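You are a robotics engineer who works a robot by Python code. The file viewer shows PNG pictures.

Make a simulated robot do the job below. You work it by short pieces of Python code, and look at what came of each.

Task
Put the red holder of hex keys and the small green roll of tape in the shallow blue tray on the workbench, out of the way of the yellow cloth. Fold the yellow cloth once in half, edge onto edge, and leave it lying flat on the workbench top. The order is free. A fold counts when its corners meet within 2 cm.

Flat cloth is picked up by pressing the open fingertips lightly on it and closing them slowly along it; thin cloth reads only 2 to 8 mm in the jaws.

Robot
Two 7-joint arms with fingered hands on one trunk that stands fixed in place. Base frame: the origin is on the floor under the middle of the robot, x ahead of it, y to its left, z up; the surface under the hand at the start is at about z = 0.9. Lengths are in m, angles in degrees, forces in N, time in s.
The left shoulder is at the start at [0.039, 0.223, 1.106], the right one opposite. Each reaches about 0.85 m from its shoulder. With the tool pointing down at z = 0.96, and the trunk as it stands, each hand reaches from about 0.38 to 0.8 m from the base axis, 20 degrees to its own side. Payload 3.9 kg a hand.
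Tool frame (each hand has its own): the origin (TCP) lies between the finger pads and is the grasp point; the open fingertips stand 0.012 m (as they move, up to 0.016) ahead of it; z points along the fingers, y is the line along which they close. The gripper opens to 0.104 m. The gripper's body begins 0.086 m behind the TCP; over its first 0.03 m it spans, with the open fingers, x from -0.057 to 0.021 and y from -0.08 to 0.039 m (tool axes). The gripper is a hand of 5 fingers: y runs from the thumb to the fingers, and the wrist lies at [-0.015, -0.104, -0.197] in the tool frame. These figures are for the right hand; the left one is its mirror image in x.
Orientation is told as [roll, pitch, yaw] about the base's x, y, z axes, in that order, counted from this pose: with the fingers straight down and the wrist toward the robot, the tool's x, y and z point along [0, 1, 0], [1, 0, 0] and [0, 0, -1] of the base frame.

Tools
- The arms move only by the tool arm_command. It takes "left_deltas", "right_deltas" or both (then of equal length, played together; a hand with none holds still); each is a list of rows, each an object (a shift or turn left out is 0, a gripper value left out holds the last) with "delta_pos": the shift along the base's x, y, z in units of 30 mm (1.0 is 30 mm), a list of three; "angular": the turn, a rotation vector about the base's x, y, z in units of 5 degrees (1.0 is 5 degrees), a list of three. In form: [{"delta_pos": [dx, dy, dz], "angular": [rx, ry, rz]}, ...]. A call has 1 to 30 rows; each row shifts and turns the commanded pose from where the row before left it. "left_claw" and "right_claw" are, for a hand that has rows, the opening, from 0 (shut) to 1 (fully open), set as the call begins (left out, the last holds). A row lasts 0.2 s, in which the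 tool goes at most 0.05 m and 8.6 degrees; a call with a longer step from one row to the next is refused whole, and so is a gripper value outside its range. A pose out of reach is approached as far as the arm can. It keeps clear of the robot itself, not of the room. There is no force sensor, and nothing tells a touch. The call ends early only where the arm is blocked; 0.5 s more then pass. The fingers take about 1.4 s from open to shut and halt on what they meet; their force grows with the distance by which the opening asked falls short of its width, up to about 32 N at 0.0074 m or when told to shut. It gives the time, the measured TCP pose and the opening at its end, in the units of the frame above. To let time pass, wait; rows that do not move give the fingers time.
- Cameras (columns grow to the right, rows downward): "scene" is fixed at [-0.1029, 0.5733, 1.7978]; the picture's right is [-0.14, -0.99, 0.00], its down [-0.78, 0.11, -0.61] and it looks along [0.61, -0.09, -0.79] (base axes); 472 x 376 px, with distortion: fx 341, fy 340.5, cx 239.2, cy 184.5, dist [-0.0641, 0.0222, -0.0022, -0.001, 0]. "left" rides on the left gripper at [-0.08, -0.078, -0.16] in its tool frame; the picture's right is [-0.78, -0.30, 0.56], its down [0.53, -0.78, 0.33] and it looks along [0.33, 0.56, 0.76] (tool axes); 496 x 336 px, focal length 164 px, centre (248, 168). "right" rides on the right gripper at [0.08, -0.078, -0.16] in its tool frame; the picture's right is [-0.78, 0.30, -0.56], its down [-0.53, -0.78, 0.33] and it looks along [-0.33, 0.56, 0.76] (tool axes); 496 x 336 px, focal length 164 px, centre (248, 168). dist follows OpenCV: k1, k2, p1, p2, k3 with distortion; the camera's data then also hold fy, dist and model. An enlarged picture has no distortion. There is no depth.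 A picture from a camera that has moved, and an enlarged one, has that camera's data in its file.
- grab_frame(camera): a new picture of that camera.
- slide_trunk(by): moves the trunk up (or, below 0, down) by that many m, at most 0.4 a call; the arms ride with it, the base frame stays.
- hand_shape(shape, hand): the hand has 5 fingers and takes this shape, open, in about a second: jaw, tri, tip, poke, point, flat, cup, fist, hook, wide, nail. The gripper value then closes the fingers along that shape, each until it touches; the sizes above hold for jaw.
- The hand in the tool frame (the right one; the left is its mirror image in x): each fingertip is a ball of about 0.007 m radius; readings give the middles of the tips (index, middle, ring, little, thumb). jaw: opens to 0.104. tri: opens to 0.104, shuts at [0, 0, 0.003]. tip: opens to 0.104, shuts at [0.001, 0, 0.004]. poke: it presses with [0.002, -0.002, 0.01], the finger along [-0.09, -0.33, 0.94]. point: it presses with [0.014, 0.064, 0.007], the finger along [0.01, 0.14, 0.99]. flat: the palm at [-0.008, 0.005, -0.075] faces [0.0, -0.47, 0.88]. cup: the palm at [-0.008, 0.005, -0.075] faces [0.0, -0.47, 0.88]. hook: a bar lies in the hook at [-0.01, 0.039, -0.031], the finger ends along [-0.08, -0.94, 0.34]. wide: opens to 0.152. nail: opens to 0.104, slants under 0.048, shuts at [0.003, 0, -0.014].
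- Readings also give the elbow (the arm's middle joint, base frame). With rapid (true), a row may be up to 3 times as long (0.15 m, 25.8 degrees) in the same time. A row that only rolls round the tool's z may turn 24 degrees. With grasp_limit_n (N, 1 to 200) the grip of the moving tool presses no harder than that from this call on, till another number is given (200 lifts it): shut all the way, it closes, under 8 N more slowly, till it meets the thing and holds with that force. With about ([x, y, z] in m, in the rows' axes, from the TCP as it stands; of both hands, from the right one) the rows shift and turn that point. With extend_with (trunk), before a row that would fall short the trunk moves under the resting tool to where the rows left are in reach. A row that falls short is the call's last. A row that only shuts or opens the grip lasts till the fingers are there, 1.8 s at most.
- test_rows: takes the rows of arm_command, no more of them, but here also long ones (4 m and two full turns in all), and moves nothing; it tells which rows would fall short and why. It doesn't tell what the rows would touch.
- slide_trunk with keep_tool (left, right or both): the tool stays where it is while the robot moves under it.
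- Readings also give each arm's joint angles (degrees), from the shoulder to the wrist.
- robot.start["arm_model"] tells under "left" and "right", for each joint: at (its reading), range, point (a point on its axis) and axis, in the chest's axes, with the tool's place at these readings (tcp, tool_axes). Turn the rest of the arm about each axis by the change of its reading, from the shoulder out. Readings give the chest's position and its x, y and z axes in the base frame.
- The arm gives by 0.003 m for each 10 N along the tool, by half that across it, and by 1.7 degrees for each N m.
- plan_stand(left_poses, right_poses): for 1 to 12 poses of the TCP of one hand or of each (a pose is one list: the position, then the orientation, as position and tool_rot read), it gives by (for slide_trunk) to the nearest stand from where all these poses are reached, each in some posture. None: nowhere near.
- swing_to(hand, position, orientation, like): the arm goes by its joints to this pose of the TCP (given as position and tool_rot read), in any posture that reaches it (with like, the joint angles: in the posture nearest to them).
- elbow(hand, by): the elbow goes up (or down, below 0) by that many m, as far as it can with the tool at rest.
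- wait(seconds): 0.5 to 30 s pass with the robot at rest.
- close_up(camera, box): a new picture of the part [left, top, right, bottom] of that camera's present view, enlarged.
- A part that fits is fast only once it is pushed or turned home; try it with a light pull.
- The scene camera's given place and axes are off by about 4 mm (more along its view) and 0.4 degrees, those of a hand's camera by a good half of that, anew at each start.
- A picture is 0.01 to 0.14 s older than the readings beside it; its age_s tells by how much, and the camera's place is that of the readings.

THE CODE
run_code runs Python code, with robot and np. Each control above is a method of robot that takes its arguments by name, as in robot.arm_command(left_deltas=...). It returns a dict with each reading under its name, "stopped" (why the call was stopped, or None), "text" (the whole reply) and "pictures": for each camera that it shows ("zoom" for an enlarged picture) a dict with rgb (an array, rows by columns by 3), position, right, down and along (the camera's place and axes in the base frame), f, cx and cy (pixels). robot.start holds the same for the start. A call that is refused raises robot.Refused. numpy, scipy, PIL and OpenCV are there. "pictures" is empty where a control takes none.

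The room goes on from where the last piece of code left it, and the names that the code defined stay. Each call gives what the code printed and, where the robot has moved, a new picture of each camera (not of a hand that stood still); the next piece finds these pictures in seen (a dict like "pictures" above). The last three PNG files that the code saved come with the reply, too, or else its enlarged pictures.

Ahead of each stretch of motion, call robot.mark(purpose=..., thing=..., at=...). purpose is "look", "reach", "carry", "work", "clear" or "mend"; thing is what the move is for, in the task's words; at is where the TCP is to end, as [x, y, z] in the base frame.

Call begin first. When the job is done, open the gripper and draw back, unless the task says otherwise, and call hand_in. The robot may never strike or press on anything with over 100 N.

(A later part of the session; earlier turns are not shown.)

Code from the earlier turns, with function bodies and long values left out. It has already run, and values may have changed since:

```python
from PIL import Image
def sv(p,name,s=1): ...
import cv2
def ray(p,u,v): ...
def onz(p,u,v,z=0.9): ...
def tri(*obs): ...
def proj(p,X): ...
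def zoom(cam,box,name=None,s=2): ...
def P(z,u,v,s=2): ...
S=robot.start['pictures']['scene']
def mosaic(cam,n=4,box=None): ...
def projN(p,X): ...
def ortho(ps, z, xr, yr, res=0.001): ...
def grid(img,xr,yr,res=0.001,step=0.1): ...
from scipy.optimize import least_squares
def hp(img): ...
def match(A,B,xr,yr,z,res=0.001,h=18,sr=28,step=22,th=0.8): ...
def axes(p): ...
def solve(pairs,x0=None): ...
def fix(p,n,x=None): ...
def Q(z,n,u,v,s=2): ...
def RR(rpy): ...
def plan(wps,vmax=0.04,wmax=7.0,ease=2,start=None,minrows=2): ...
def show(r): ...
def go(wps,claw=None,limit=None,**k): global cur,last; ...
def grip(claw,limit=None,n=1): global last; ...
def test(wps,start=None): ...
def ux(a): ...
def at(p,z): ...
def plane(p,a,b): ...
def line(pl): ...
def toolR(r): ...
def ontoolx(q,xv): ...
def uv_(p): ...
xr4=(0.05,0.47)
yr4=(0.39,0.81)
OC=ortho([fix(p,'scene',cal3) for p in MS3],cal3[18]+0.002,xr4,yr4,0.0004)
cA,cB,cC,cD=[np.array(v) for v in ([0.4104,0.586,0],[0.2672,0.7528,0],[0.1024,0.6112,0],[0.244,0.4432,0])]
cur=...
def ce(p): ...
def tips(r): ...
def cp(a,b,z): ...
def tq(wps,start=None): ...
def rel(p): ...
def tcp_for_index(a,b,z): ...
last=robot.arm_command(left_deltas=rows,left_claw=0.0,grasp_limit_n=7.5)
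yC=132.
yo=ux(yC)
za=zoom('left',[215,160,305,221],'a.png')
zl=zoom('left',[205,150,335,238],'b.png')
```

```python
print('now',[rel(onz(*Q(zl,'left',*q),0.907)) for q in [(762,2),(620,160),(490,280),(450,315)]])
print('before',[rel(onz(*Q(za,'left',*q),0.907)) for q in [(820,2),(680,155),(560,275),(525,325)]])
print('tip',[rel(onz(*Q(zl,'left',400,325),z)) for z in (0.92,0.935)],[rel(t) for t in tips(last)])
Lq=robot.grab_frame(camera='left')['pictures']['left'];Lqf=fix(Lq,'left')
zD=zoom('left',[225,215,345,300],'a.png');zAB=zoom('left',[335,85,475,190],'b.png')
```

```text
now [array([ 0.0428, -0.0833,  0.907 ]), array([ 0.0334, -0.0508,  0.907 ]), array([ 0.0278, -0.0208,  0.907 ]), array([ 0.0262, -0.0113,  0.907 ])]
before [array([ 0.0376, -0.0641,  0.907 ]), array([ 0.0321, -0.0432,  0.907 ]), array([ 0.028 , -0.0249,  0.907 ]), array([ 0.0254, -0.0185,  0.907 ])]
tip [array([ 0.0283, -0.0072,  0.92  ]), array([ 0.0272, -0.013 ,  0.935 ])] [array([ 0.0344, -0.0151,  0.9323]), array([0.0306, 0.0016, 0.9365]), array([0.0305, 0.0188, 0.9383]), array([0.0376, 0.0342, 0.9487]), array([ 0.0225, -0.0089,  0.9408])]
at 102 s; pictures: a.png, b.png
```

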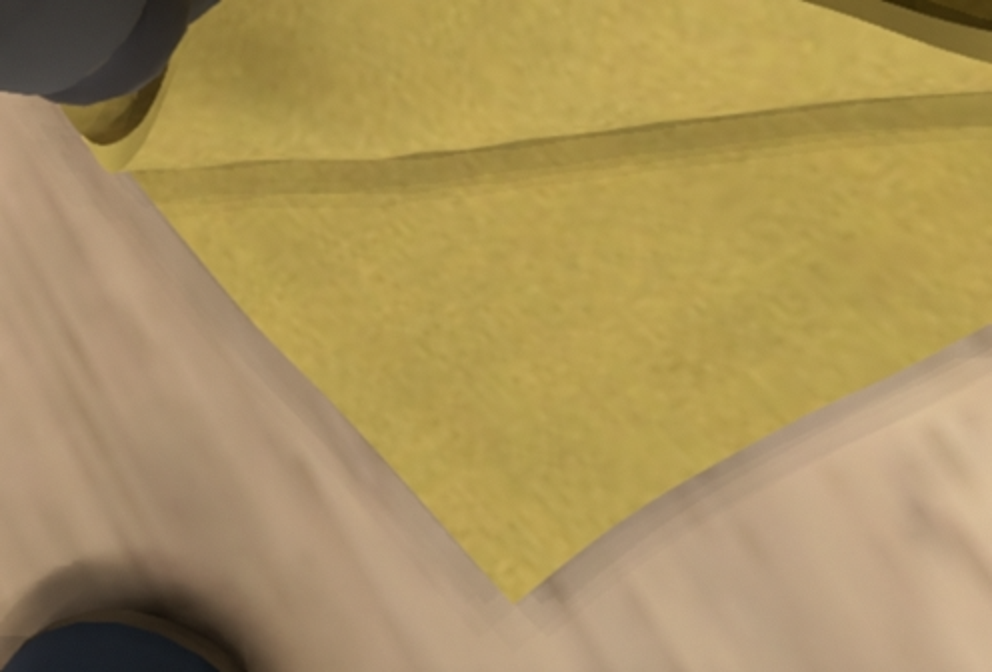

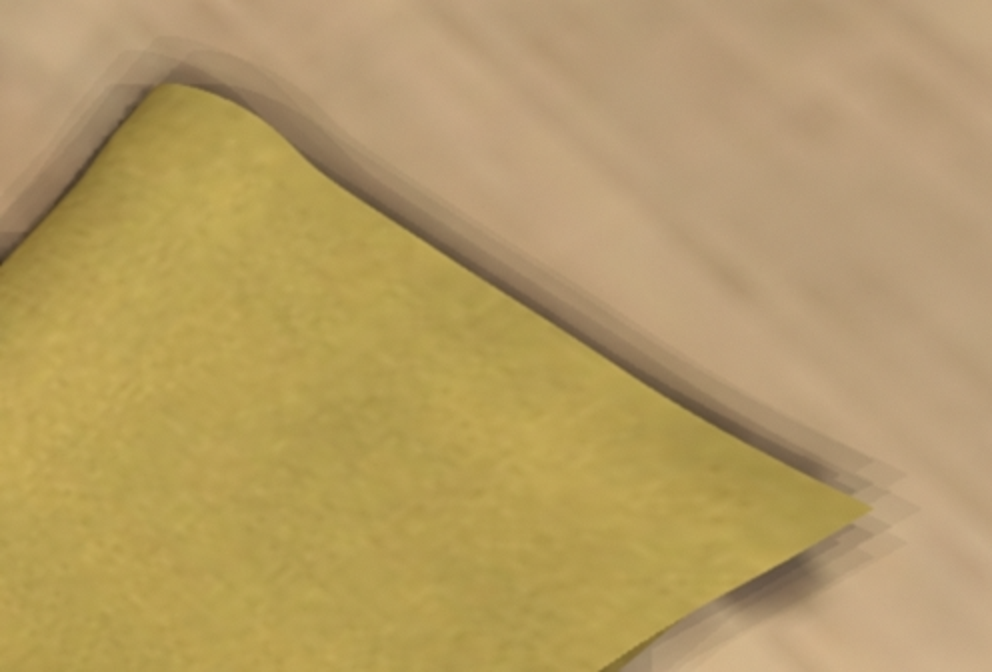

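```python
D_=onz(*Q(zD,'left',515,603),.904);B_=onz(*Q(zAB,'left',873,508),.908);K1=onz(*Q(zAB,'left',160,85),.909)
print('D',ce(D_),'B',ce(B_),'K1',ce(K1),'M',ce(onz(*Q(zD,'left',58,103),.907)),'side',ce(onz(*Q(zD,'left',260,325),.904)))
print(ce(cur['p']),ce(np.array(last['left_position'])))
robot.mark(purpose='work',thing='yellow cloth',at=cp(0.028,0.155,0.92).tolist())
go([(cp(0.125,0.122,0.953),[0,17,133]),(cp(0.103,0.127,0.965),[0,13,134])],vmax=0.009,wmax=3,ease=1)
print(last['left_fingertips'])
zl=zoom('left',[200,130,460,306],'a.png')
```

```text
D [0.0158 0.1607 0.904 ] B [ 0.0734 -0.054   0.908 ] K1 [ 0.179  -0.0192  0.909 ] M [0.1175 0.1963 0.907 ] side [0.0684 0.1804 0.904 ]
[0.1402 0.1218 0.9389] [0.1403 0.1245 0.9399]
t 104.0 stop None pos [0.1624, 0.5082, 0.9663] rot [-0.2, 13.1, 133.9] w 0.0041 elbow [-0.0959, 0.466, 1.2868] q [46.3, 135.5, -49.2, 133.2, 100.4, -87.7, 142.5]
[[-0.0058, 0.0095, 0.0044], [0.0109, 0.0043, 0.0019], [0.0281, 0.0034, 0.0002], [0.0435, 0.006, -0.0122], [-0.0004, -0.0041, 0.0007]]
at 104 s; pictures: scene, left, a.png
```

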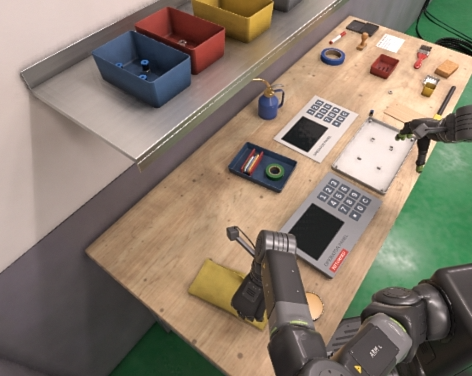

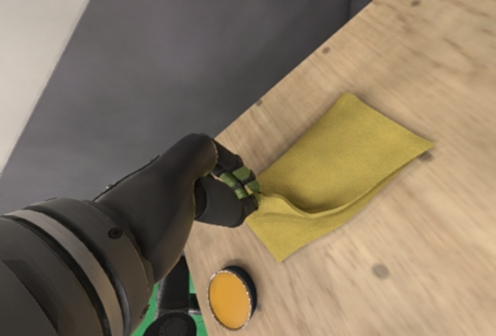

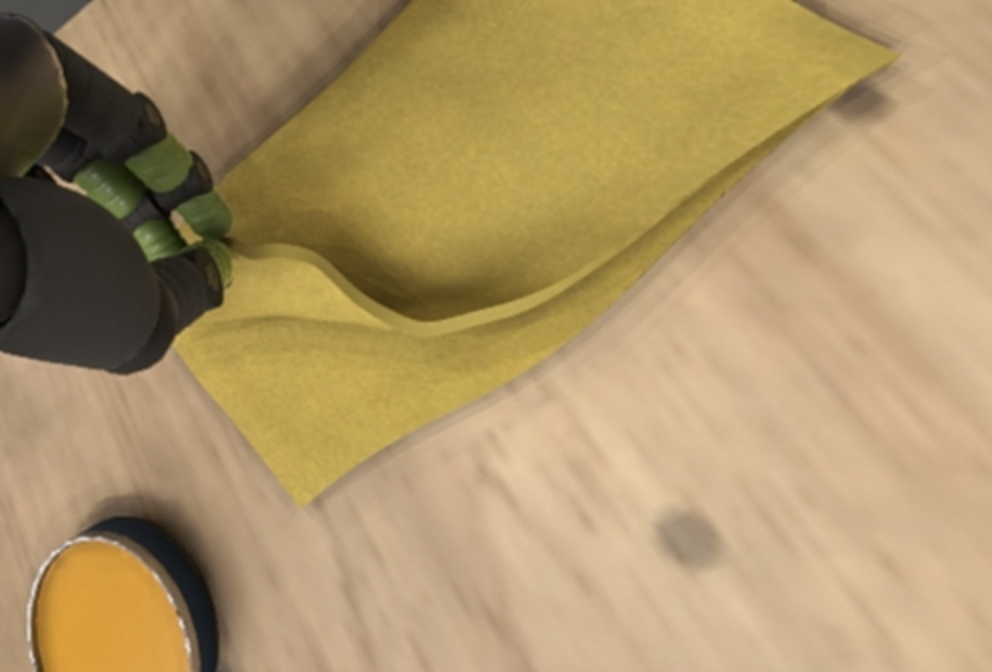

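```python
print('D',ce(onz(*Q(zl,'left',304,507),.904)),'B',ce(onz(*Q(zl,'left',899,55),.908)))
w=[(cp(0.070,0.137,0.963),[0,8,135]),(cp(0.041,0.150,0.941),[0,2,136]),(cp(0.027,0.157,0.921),[0,-2,137])]
print(tq(w+[(cp(0.022,0.158,0.96),[0,-2,137])]))
go(w,vmax=0.010,wmax=3,ease=1)
print(last['left_fingertips'],[ce(t) for t in tips(last)])
zl=zoom('left',[200,110,460,286],'a.png');za=zoom('left',[215,165,315,233],'b.png')
```

```text
D [0.0163 0.1586 0.904 ] B [ 0.0746 -0.054   0.908 ]
every row is in reach
t 110.7 stop None pos [0.1896, 0.4304, 0.9226] rot [0.0, -1.8, 136.8] w 0.0041 elbow [0.0976, 0.4135, 1.3652] q [-3.6, 145.4, -18.3, 140.7, 109.8, -71.4, 172.6]
[[-0.0058, 0.0095, 0.0044], [0.0109, 0.0043, 0.0019], [0.0281, 0.0034, 0.0002], [0.0435, 0.006, -0.0122], [-0.0004, -0.0041, 0.0007]] [array([0.0352, 0.1547, 0.9185]), array([0.0281, 0.1707, 0.9208]), array([0.0253, 0.1877, 0.9225]), array([0.0257, 0.2032, 0.935 ]), array([0.021 , 0.1585, 0.9218])]
at 111 s; pictures: scene, left, a.png, b.png
```

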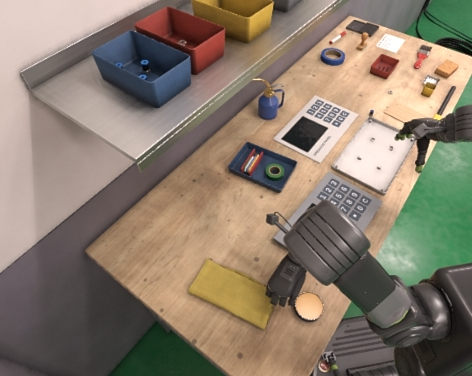

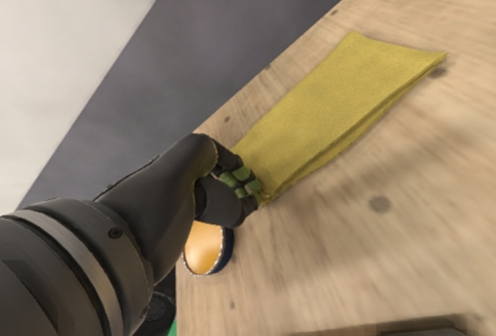

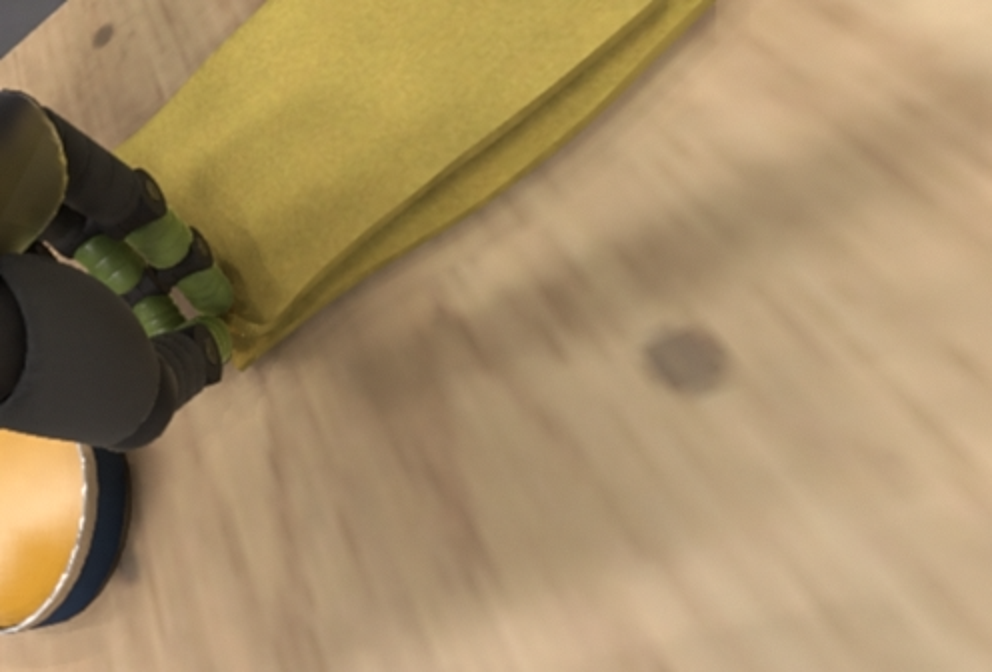

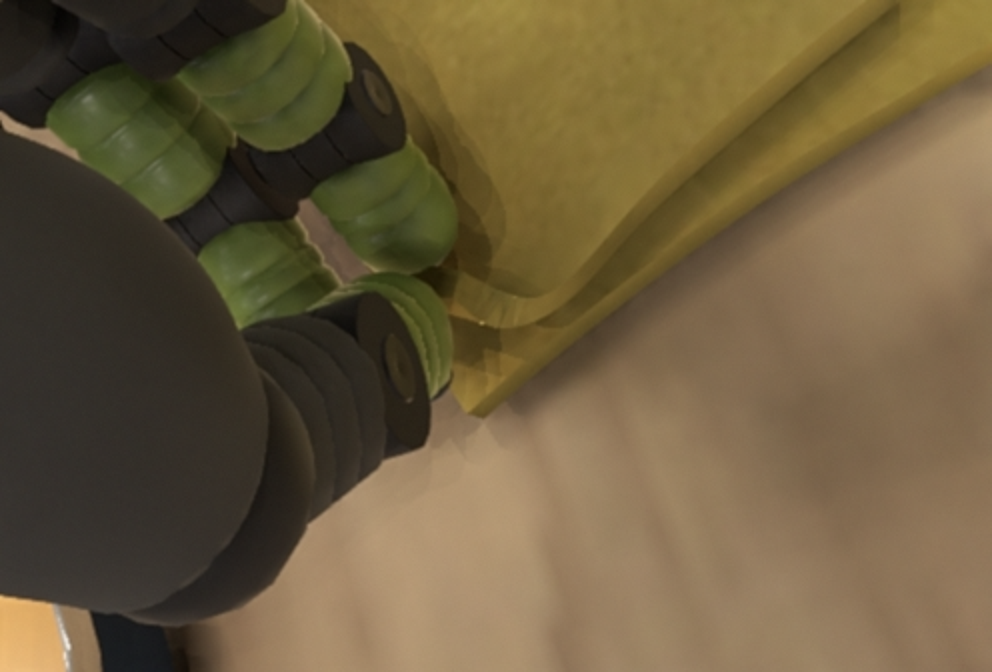

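```python
home=[0.46,0.42,1.03]
w=[(cp(0.023,0.155,0.955),[0,-1,134]),([0.27,0.43,1.0],[0,0,125]),(home,[0,0,110])]
print(tq(w))
robot.mark(purpose='clear',thing='yellow cloth',at=home)
go([(cur['p']+[0,0,0.002],[0,-2,136])],claw=0.18,limit=200,vmax=0.001,ease=0)
go(w,claw=0.5,vmax=0.03,wmax=6,ease=2)
zs2=zoom('scene',[178,250,288,338],'a.png')
MS4=mosaic('scene',6,(180,250,290,340))
xr5=(0.05,0.40);yr5=(0.35,0.72)
OF=ortho([fix(p,'scene') for p in MS4],0.907,xr5,yr5,0.0004)
Image.fromarray(grid(OF,xr5,yr5,0.0004)).save('b.png')
```

```text
every row is in reach
t 112.0 stop None pos [0.1894, 0.4312, 0.9251] rot [-0.2, -2.0, 136.0] w 0.019 elbow [0.0953, 0.4166, 1.3639] q [-2.9, 145.1, -18.1, 141.1, 108.9, -72.3, 172.6]
t 115.0 stop None pos [0.4606, 0.4172, 1.0321] rot [0.1, 0.0, 110.0] w 0.0503 elbow [0.2095, 0.4197, 1.3075] q [-29.5, 141.9, 27.6, 92.2, 105.4, -99.0, 135.9]
at 115 s; pictures: scene, left, a.png, b.png
```

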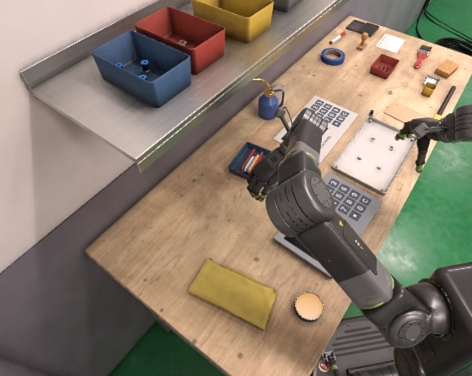

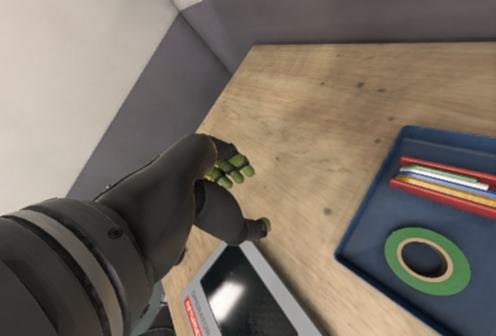

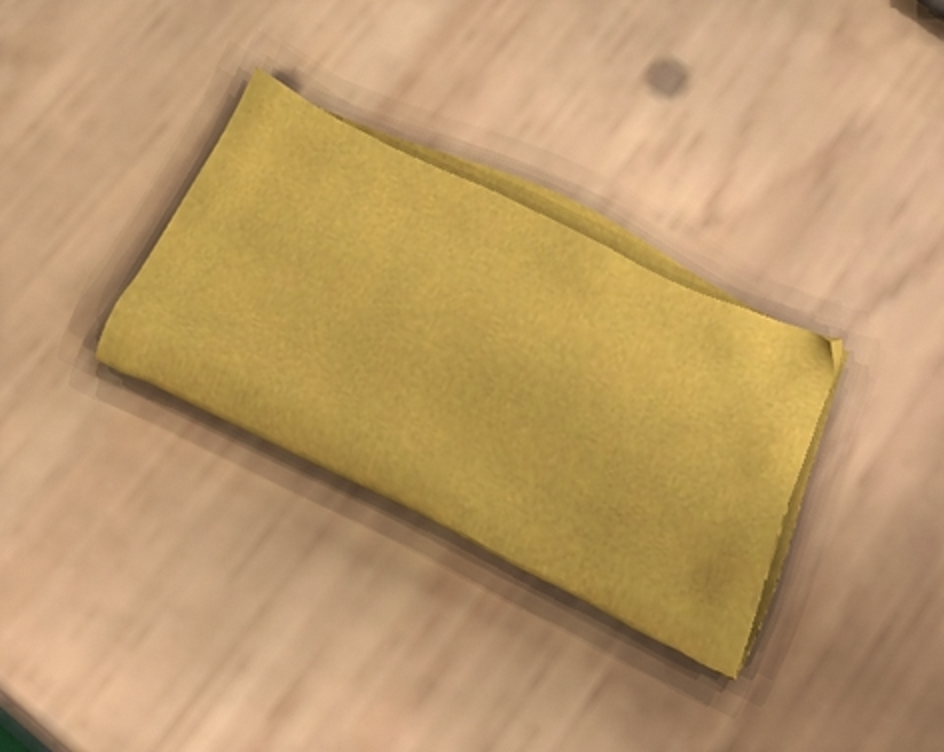

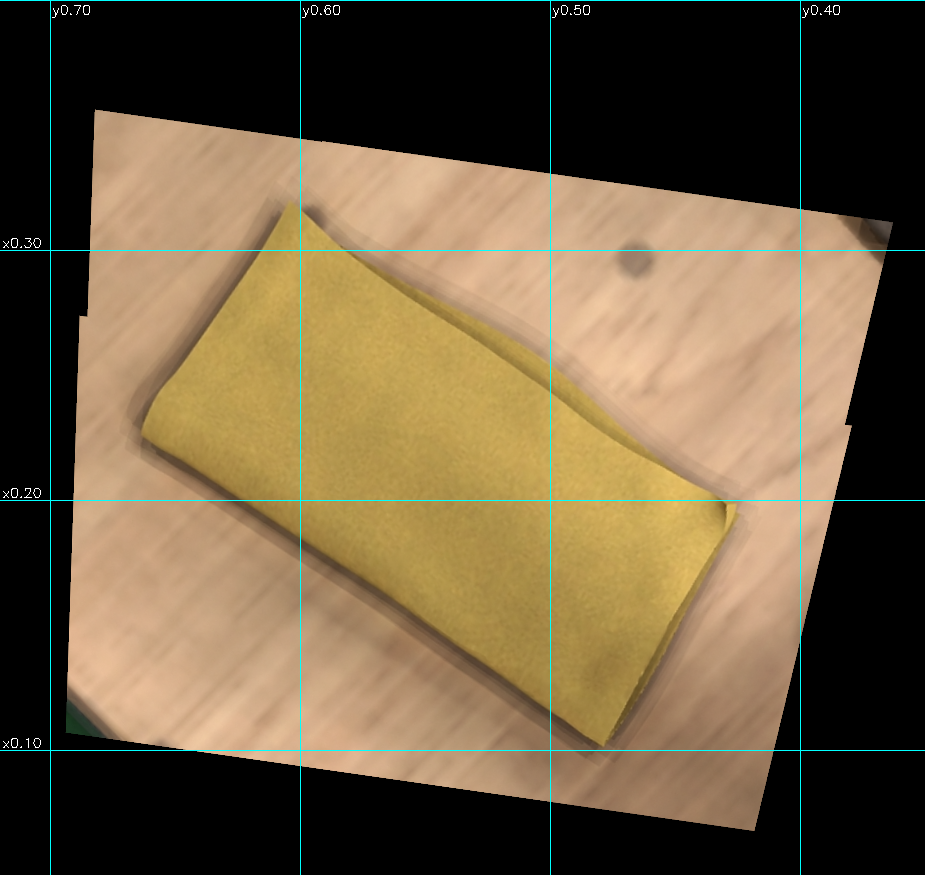

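```python
z7=zoom('scene',[256,278,292,307],'a.png');z8=zoom('scene',[190,248,234,283],'b.png')
Lq=robot.grab_frame(camera='left')['pictures']['left'];print(proj(fix(Lq,'left'),[0.195,0.425,0.91]),proj(fix(Lq,'left'),[0.32,0.60,0.91]))
Rq=robot.grab_frame(camera='right')['pictures']['right'];print(proj(fix(Rq,'right'),[0.195,0.425,0.91]))
```

```text
[191.0699 217.8502] [230.5406 143.8899]
[-578.9056  316.7768]
at 115 s; pictures: a.png, b.png
```

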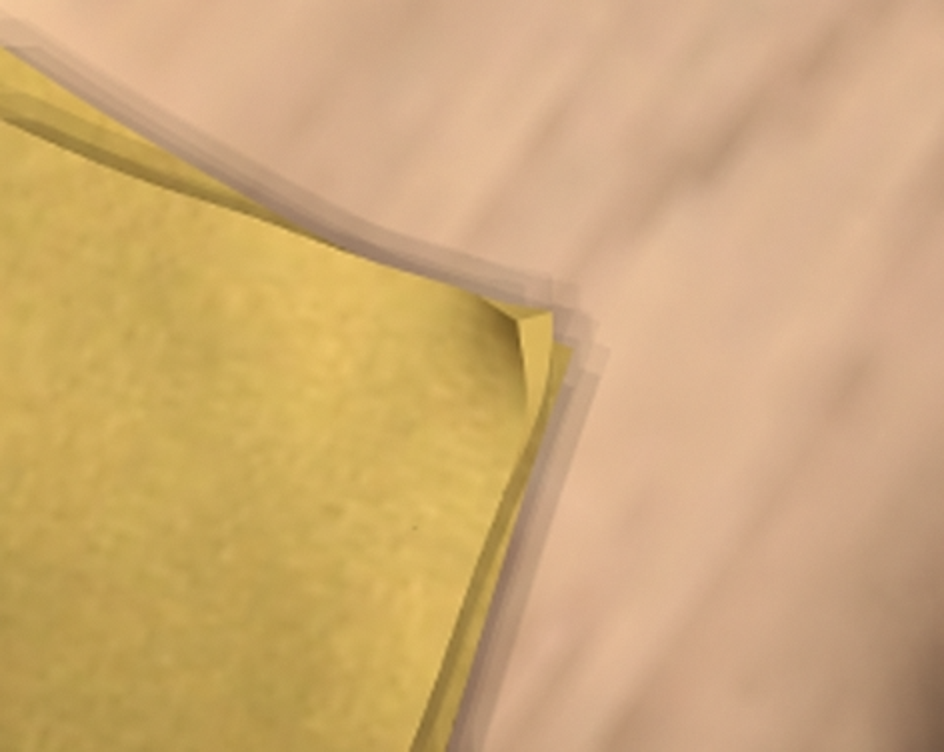

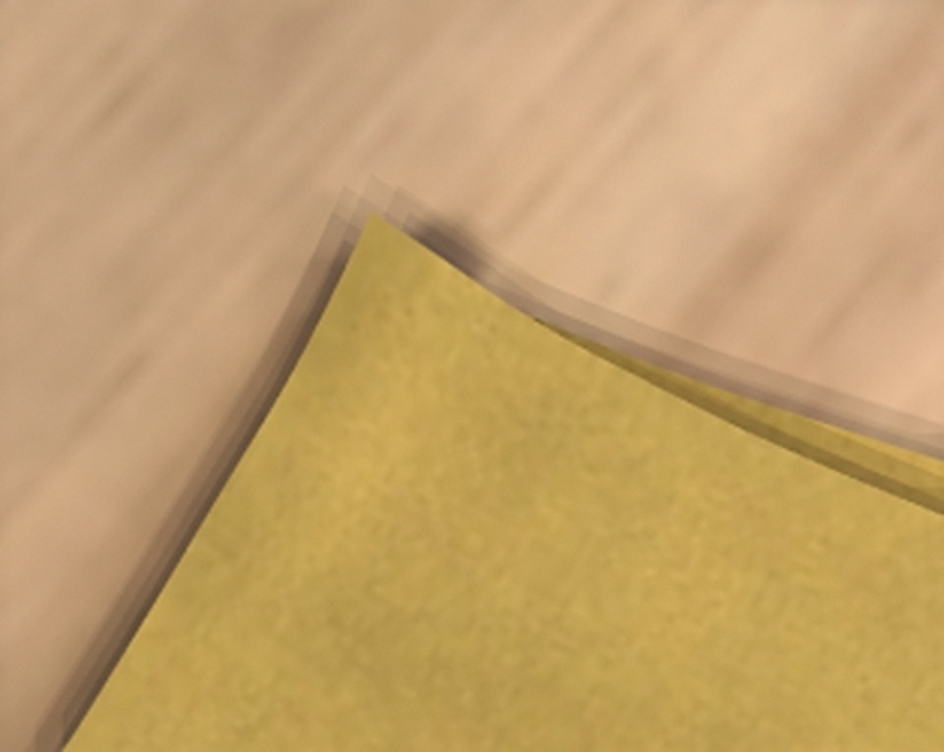

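```python
robot.wait(seconds=4)
z9=zoom('scene',[256,278,292,307],'a.png')
Dn=onz(*Q(z9,'scene',572,348),.905);print('D',ce(Dn))
for z in (0.91,0.915,0.92,0.925):
    c_=onz(*Q(z9,'scene',535,316),z);print(z,ce(c_),np.linalg.norm(c_-Dn+[0,0,0.002]))
M_=onz(*Q(zs2,'scene',737,677),.907);K_=onz(*Q(zs2,'scene',97,357),.907);B_=onz(*Q(z8,'scene',371,214),.908)
print('M',ce(M_),'K',ce(K_),'B',ce(B_),'lower side',np.linalg.norm(M_-Dn),'top side B',np.linalg.norm(K_-B_),'B-D',np.linalg.norm(B_-Dn))
# hidden corner A from the lower layer's known square shape
s=(Dn-M_);s[2]=0;s/=np.linalg.norm(s);print('A est',ce(Dn+0.219*np.array([-s[1],s[0],0])))
```

```text
D [0.0164 0.1593 0.905 ]
0.91 [0.018 0.155 0.91 ] 0.008366449515003116
0.915 [0.0198 0.1558 0.915 ] 0.01294768498214269
0.92 [0.0215 0.1565 0.92  ] 0.01796277501224331
0.925 [0.0233 0.1573 0.925 ] 0.023131227739099883
M [0.1183 0.195  0.907 ] K [ 0.1784 -0.0197  0.907 ] B [ 0.0735 -0.0521  0.908 ] lower side 0.10795410617937369 top side B 0.10988149236158692 B-D 0.21895620423778514
A est [ 0.0889 -0.0474  0.905 ]
at 119 s; pictures: scene, a.png
```

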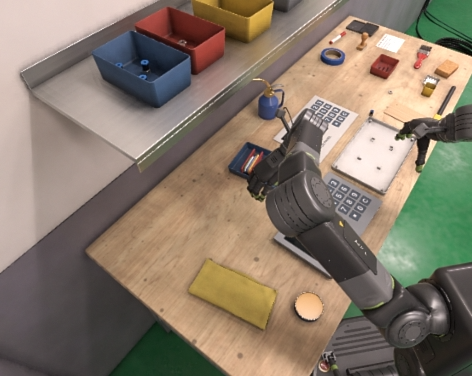

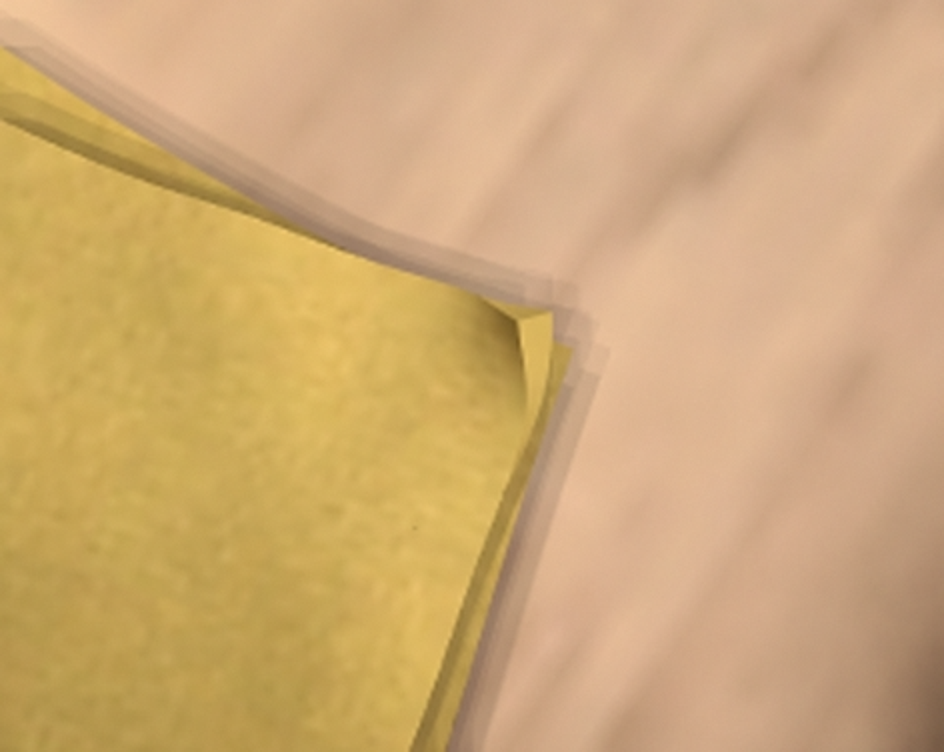

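```python
# rigid match of the lower layer's outline (start picture) to its visible parts now
hsv=cv2.cvtColor(OC,cv2.COLOR_RGB2HSV);m=((hsv[...,1]>125)&(hsv[...,0]>17)&(hsv[...,0]<32)).astype(np.uint8)
cn=max(cv2.findContours(m,cv2.RETR_EXTERNAL,cv2.CHAIN_APPROX_NONE)[0],key=len)[:,0,:].astype(float)
O=np.c_[xr4[1]-cn[:,1]*0.0004,yr4[1]-cn[:,0]*0.0004]
hsv=cv2.cvtColor(OF,cv2.COLOR_RGB2HSV);m=((hsv[...,1]>125)&(hsv[...,0]>17)&(hsv[...,0]<32)).astype(np.uint8)
cn=max(cv2.findContours(m,cv2.RETR_EXTERNAL,cv2.CHAIN_APPROX_NONE)[0],key=len)[:,0,:].astype(float)
vis=((cn[:,0]>400)&(cn[:,0]<610)&(cn[:,1]<430))|((cn[:,0]>625)&(cn[:,1]>530)&(cn[:,1]<700))
N=np.c_[xr5[1]-cn[vis,1]*0.0004,yr5[1]-cn[vis,0]*0.0004]
from scipy.spatial import cKDTree
tr=cKDTree(O)
def Tm(x,P): c,s=np.cos(x[2]),np.sin(x[2]);return (P-x[:2])@np.array([[c,-s],[s,c]])+cD[:2]
s=least_squares(lambda x:tr.query(Tm(x,N))[0],[Dn[0],Dn[1],np.radians(18)],loss='soft_l1',f_scale=0.001,x_scale=[.01,.01,.1])
x=s.x;c_,s_=np.cos(x[2]),np.sin(x[2]);An=(cA-cD)[:2]@np.array([[c_,s_],[-s_,c_]])+x[:2]
print('rms',np.sqrt(np.mean(s.fun**2)),'turn',np.degrees(x[2]),'A',ce(at(An,0)),'B',ce(B_),'gap',np.linalg.norm(An-B_[:2]))
for yaw,pit in ((125,10),(135,10),(145,10)):
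    yo=ux(yaw);xo=ux(yaw+90)
    f=lambda a,b,z: at(cp(a,b,0)-0.031*yo-0.011*xo,z)
    print(yaw,pit,tq([([0.27,0.42,0.99],[0,5,125]),(f(0.032,0.152,0.945),[0,pit,yaw]),(f(0.018,0.157,0.921),[0,pit,yaw])]))
```

```text
rms 0.00026496570726915604 turn 15.7269785761825 A [ 0.0776 -0.0509  0.    ] B [ 0.0735 -0.0521  0.908 ] gap 0.004316080525331278
125 10 every row is in reach
135 10 every row is in reach
145 10 every row is in reach
at 119 s; pictures: scene
```

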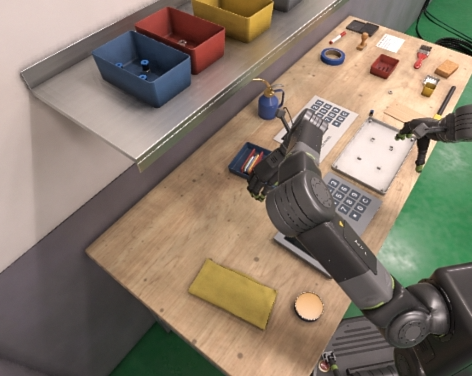

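```python
yC=132.;yo=ux(yC);xo=ux(yC+90)
f=lambda a,b,z: at(cp(a,b-0.0025,0)-0.0308*yo+0.006*xo,z)
robot.mark(purpose='work',thing='yellow cloth',at=f(0.021,0.157,0.922).tolist())
go([([0.29,0.42,0.995],[0,6,124]),(f(0.036,0.149,0.94),[0,10,yC])],vmax=0.03,wmax=6,ease=2)
print([ce(t) for t in tips(last)])
za=zoom('left',[225,160,305,221],'a.png')
```

```text
t 121.9 stop None pos [0.2067, 0.417, 0.9415] rot [0.1, 10.1, 132.0] w 0.0503 elbow [0.0066, 0.4912, 1.2861] q [21.3, 125.9, -21.5, 141.4, 105.3, -88.6, 167.8]
[array([0.0351, 0.1503, 0.9321]), array([0.0356, 0.1673, 0.9324]), array([0.035 , 0.1841, 0.9348]), array([0.0397, 0.1992, 0.9467]), array([-0.0305,  0.1538,  0.945 ])]
at 122 s; pictures: scene, left, a.png
```

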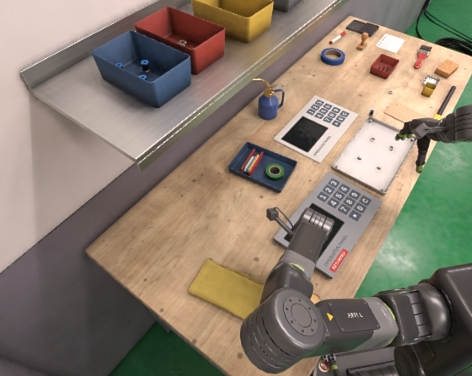

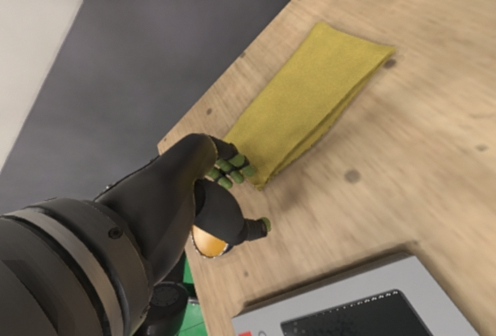

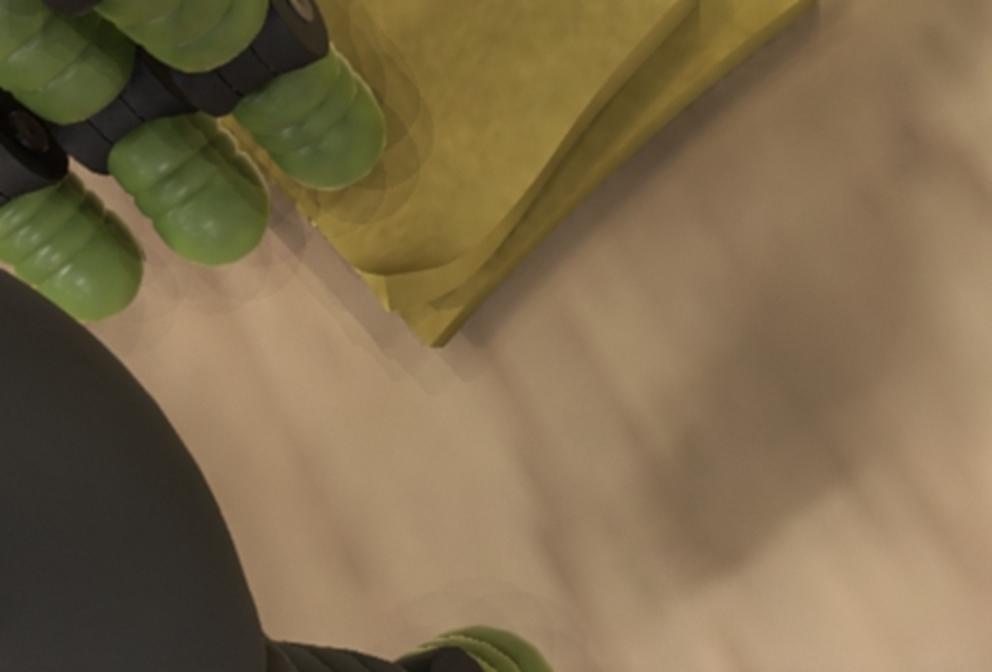

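```python
x1,r1=tri(Q(za,'left',386,277),Q(z9,'scene',518,320));x2,r2=tri(Q(za,'left',430,347),Q(z9,'scene',572,348))
print('tip',ce(x1),r1,'D',ce(x2),r2,np.linalg.norm(x1-x2))
go([(f(0.032,0.151,0.927),[0,10,yC]),(f(0.0215,0.156,0.9218),[0,10,yC])],vmax=0.004,ease=1)
print([ce(t) for t in tips(last)])
zb_=zoom('left',[225,160,305,221],'a.png')
robot.mark(purpose='clear',thing='yellow cloth',at=home)
go([(f(0.020,0.156,0.95),[0,10,yC])],vmax=0.012,ease=1)
za=zoom('left',[225,160,305,221],'b.png')
```

```text
tip [0.0221 0.1563 0.9198] [0.0012239681039769516, 0.001223968103976985] D [0.0159 0.1604 0.9061] [0.0012616352130791352, 0.0012616352130791707] 0.015539731315274486
t 124.0 stop None pos [0.2118, 0.4033, 0.9234] rot [0.1, 10.0, 132.0] w 0.0506 elbow [0.0387, 0.482, 1.3006] q [11.6, 128.1, -17.1, 142.8, 104.7, -82.1, 172.4]
[array([0.0214, 0.1553, 0.914 ]), array([0.0219, 0.1723, 0.9144]), array([0.0212, 0.1891, 0.9168]), array([0.026 , 0.2042, 0.9287]), array([-0.0442,  0.1588,  0.9268])]
t 125.2 stop None pos [0.2112, 0.4, 0.9511] rot [0.2, 10.0, 132.0] w 0.0513 elbow [0.0225, 0.4779, 1.3135] q [15.7, 130.7, -15.3, 141.7, 110.2, -85.0, 168.8]
at 125 s; pictures: scene, left, a.png, b.png
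```

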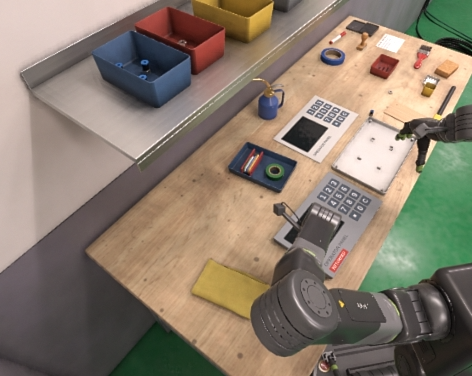

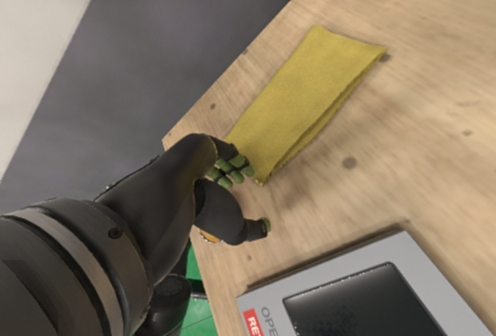

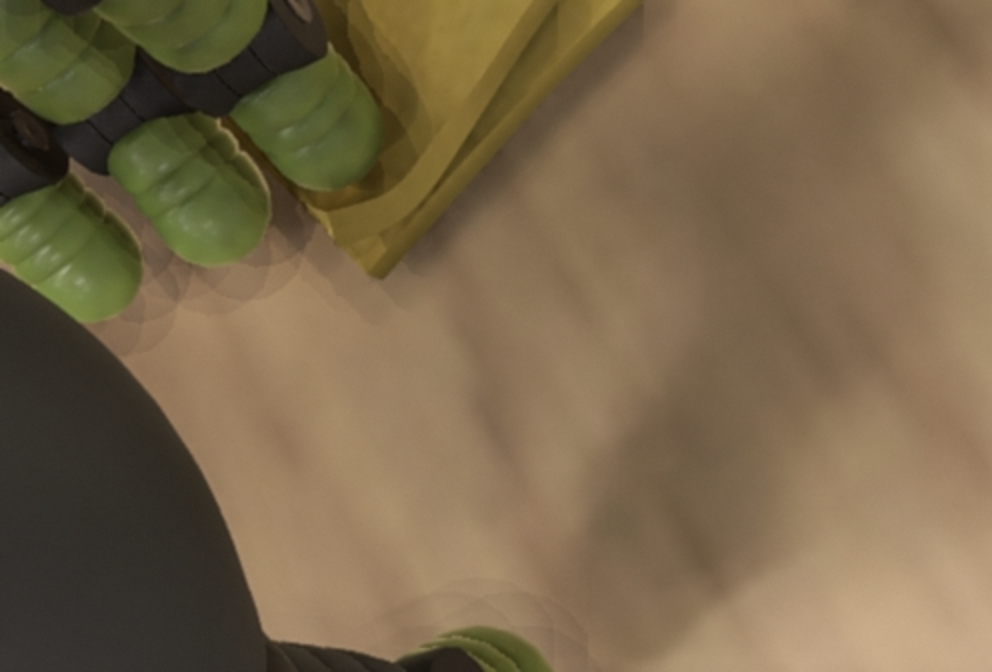

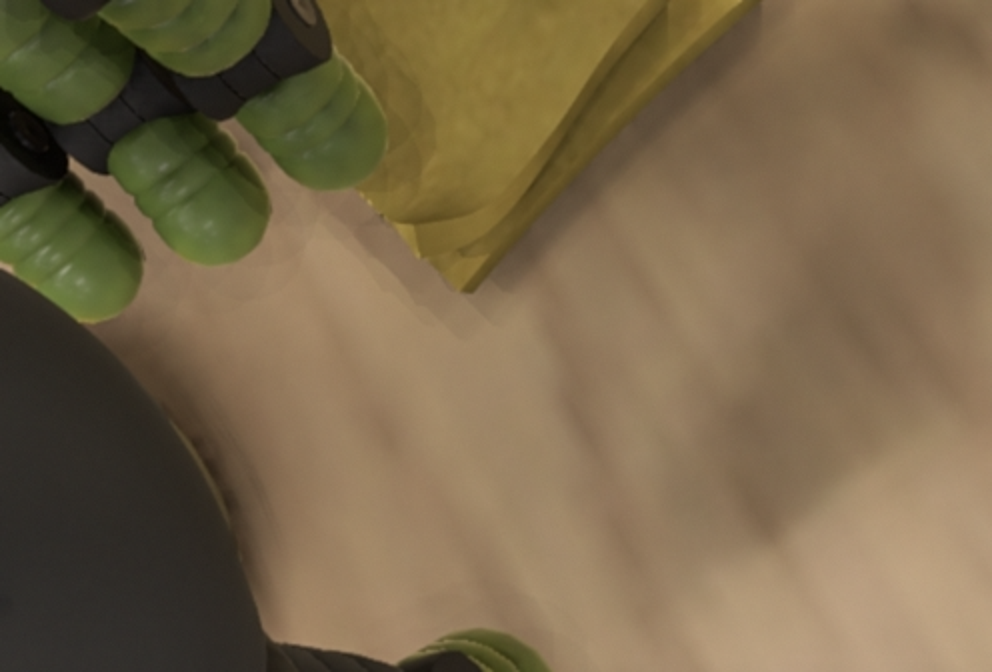

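```python
tp=onz(*Q(za,'left',413,225),0.9198);Dn=onz(*Q(za,'left',460,292),0.905)
print('tip',ce(tp),'D',ce(Dn),[ce(t) for t in tips(last)])
print('same in first view',ce(onz(*Q(zoom('left',[225,160,305,221]),'left',413,225),0.9198)))
for t in tips(last)[:2]: print(proj(fix(za,'left'),t)*2)
```

```text
tip [0.013  0.1611 0.9198] D [0.0069 0.1646 0.905 ] [array([0.0193, 0.1579, 0.9417]), array([0.0198, 0.1749, 0.9421]), array([0.0191, 0.1917, 0.9445]), array([0.0238, 0.2068, 0.9565]), array([-0.0463,  0.1614,  0.9545])]
same in first view [0.013  0.1611 0.9198]
[329.9803 142.0033]
[213.8687 209.6842]
at 125 s; pictures: 393_zoom.png
```

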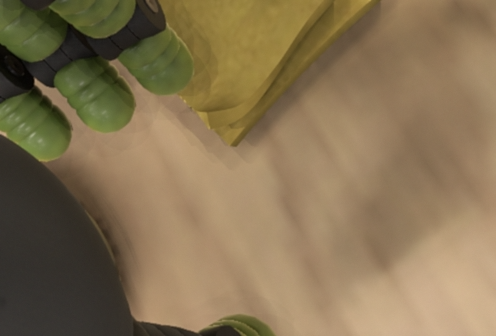

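```python
w=[(f(0.0142,0.1598,0.936),[0,10,yC]),(f(0.0115,0.1612,0.928),[0,10,yC]),(f(0.0098,0.162,0.9212),[0,10,yC])]
t_=tq(w);print(t_)
if t_.startswith('every'):
    robot.mark(purpose='work',thing='yellow cloth',at=w[-1][0].tolist())
    go(w,vmax=0.005,ease=1)
    print([ce(t) for t in tips(last)])
    zb_=zoom('left',[225,160,305,221],'a.png')
```

```text
every row is in reach
t 127.3 stop None pos [0.2136, 0.392, 0.9223] rot [0.1, 10.0, 132.0] w 0.0515 elbow [0.0612, 0.4522, 1.3417] q [4.9, 136.7, -14.1, 143.5, 108.8, -72.9, 172.6]
[array([0.0116, 0.1613, 0.9129]), array([0.0121, 0.1783, 0.9133]), array([0.0115, 0.1951, 0.9157]), array([0.0162, 0.2102, 0.9276]), array([-0.054 ,  0.1647,  0.9257])]
at 127 s; pictures: scene, left, a.png
```

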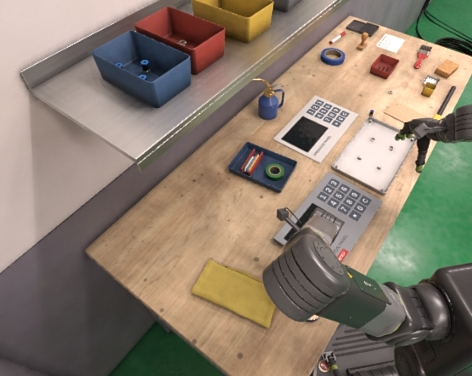

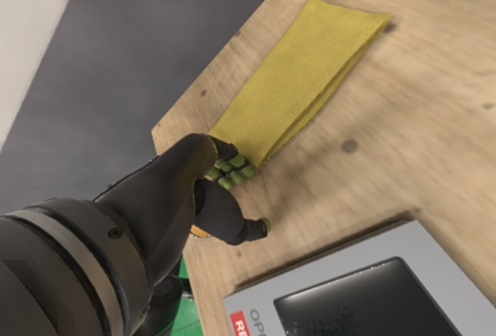

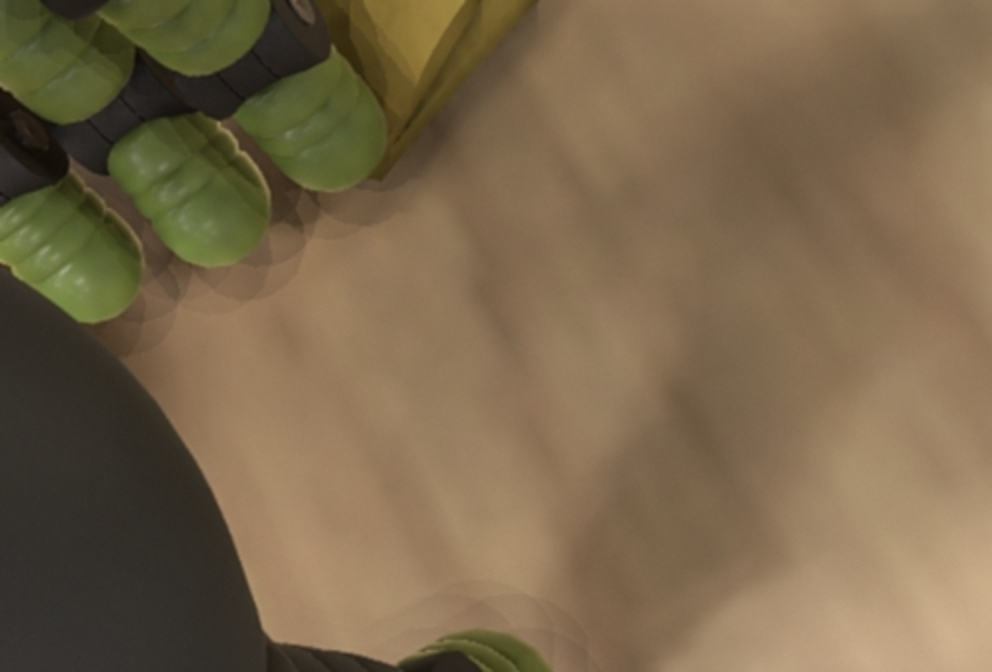

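```python
robot.mark(purpose='clear',thing='yellow cloth',at=home)
go([(cur['p']+[0,0,0.03],[0,10,yC])],vmax=0.012,ease=1)
za=zoom('left',[225,155,305,216],'a.png')
```

```text
t 128.4 stop None pos [0.2144, 0.3885, 0.9528] rot [0.1, 10.0, 132.0] w 0.0516 elbow [0.0372, 0.4519, 1.3404] q [11.4, 136.4, -12.5, 142.4, 113.7, -79.4, 168.9]
at 128 s; pictures: scene, left, a.png
```

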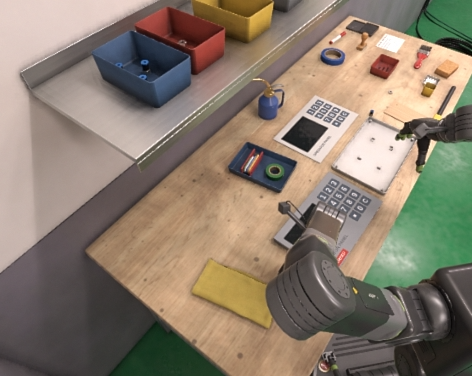

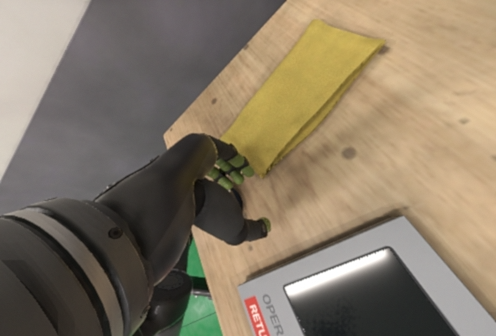

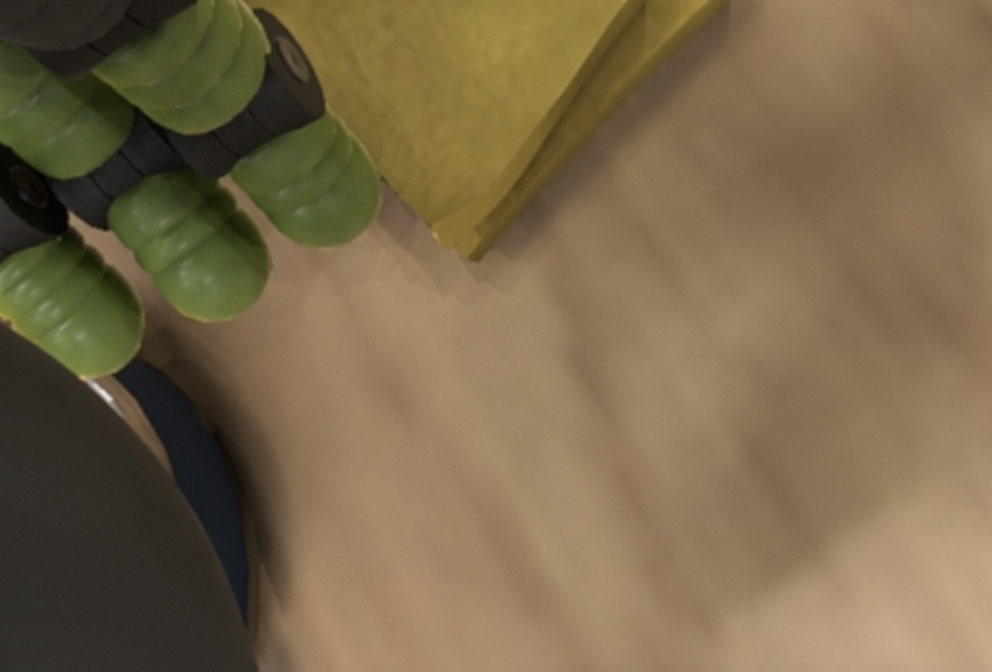

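```python
w=[([0.28,0.40,1.01],[0,5,124]),(home,[0,0,110])]
print(tq(w))
go(w,claw=1.0,vmax=0.03,wmax=6,ease=2)
z9=zoom('scene',[256,278,292,307])
MS5=mosaic('scene',6,(180,250,330,340))
xr6=(0.05,0.40);yr6=(0.28,0.72)
OF2=ortho([fix(p,'scene') for p in MS5],0.907,xr6,yr6,0.0004)
Image.fromarray(grid(OF2,xr6,yr6,0.0004)).save('a.png')
sv(z9,'b.png',2)
S2=robot.grab_frame(camera='scene')['pictures']['scene']
Image.fromarray(np.hstack([np.asarray(S['rgb']),np.asarray(S2['rgb'])]).astype(np.uint8)).resize((1888,752),Image.BICUBIC).save('c.png')
```

```text
every row is in reach
t 132.0 stop None pos [0.4586, 0.4179, 1.0329] rot [-0.2, -0.1, 110.1] w 0.096 elbow [0.2041, 0.4214, 1.3067] q [-30.1, 141.2, 28.6, 92.5, 104.5, -99.6, 136.8]
at 135 s; pictures: scene, left, a.png, b.png, c.png
```

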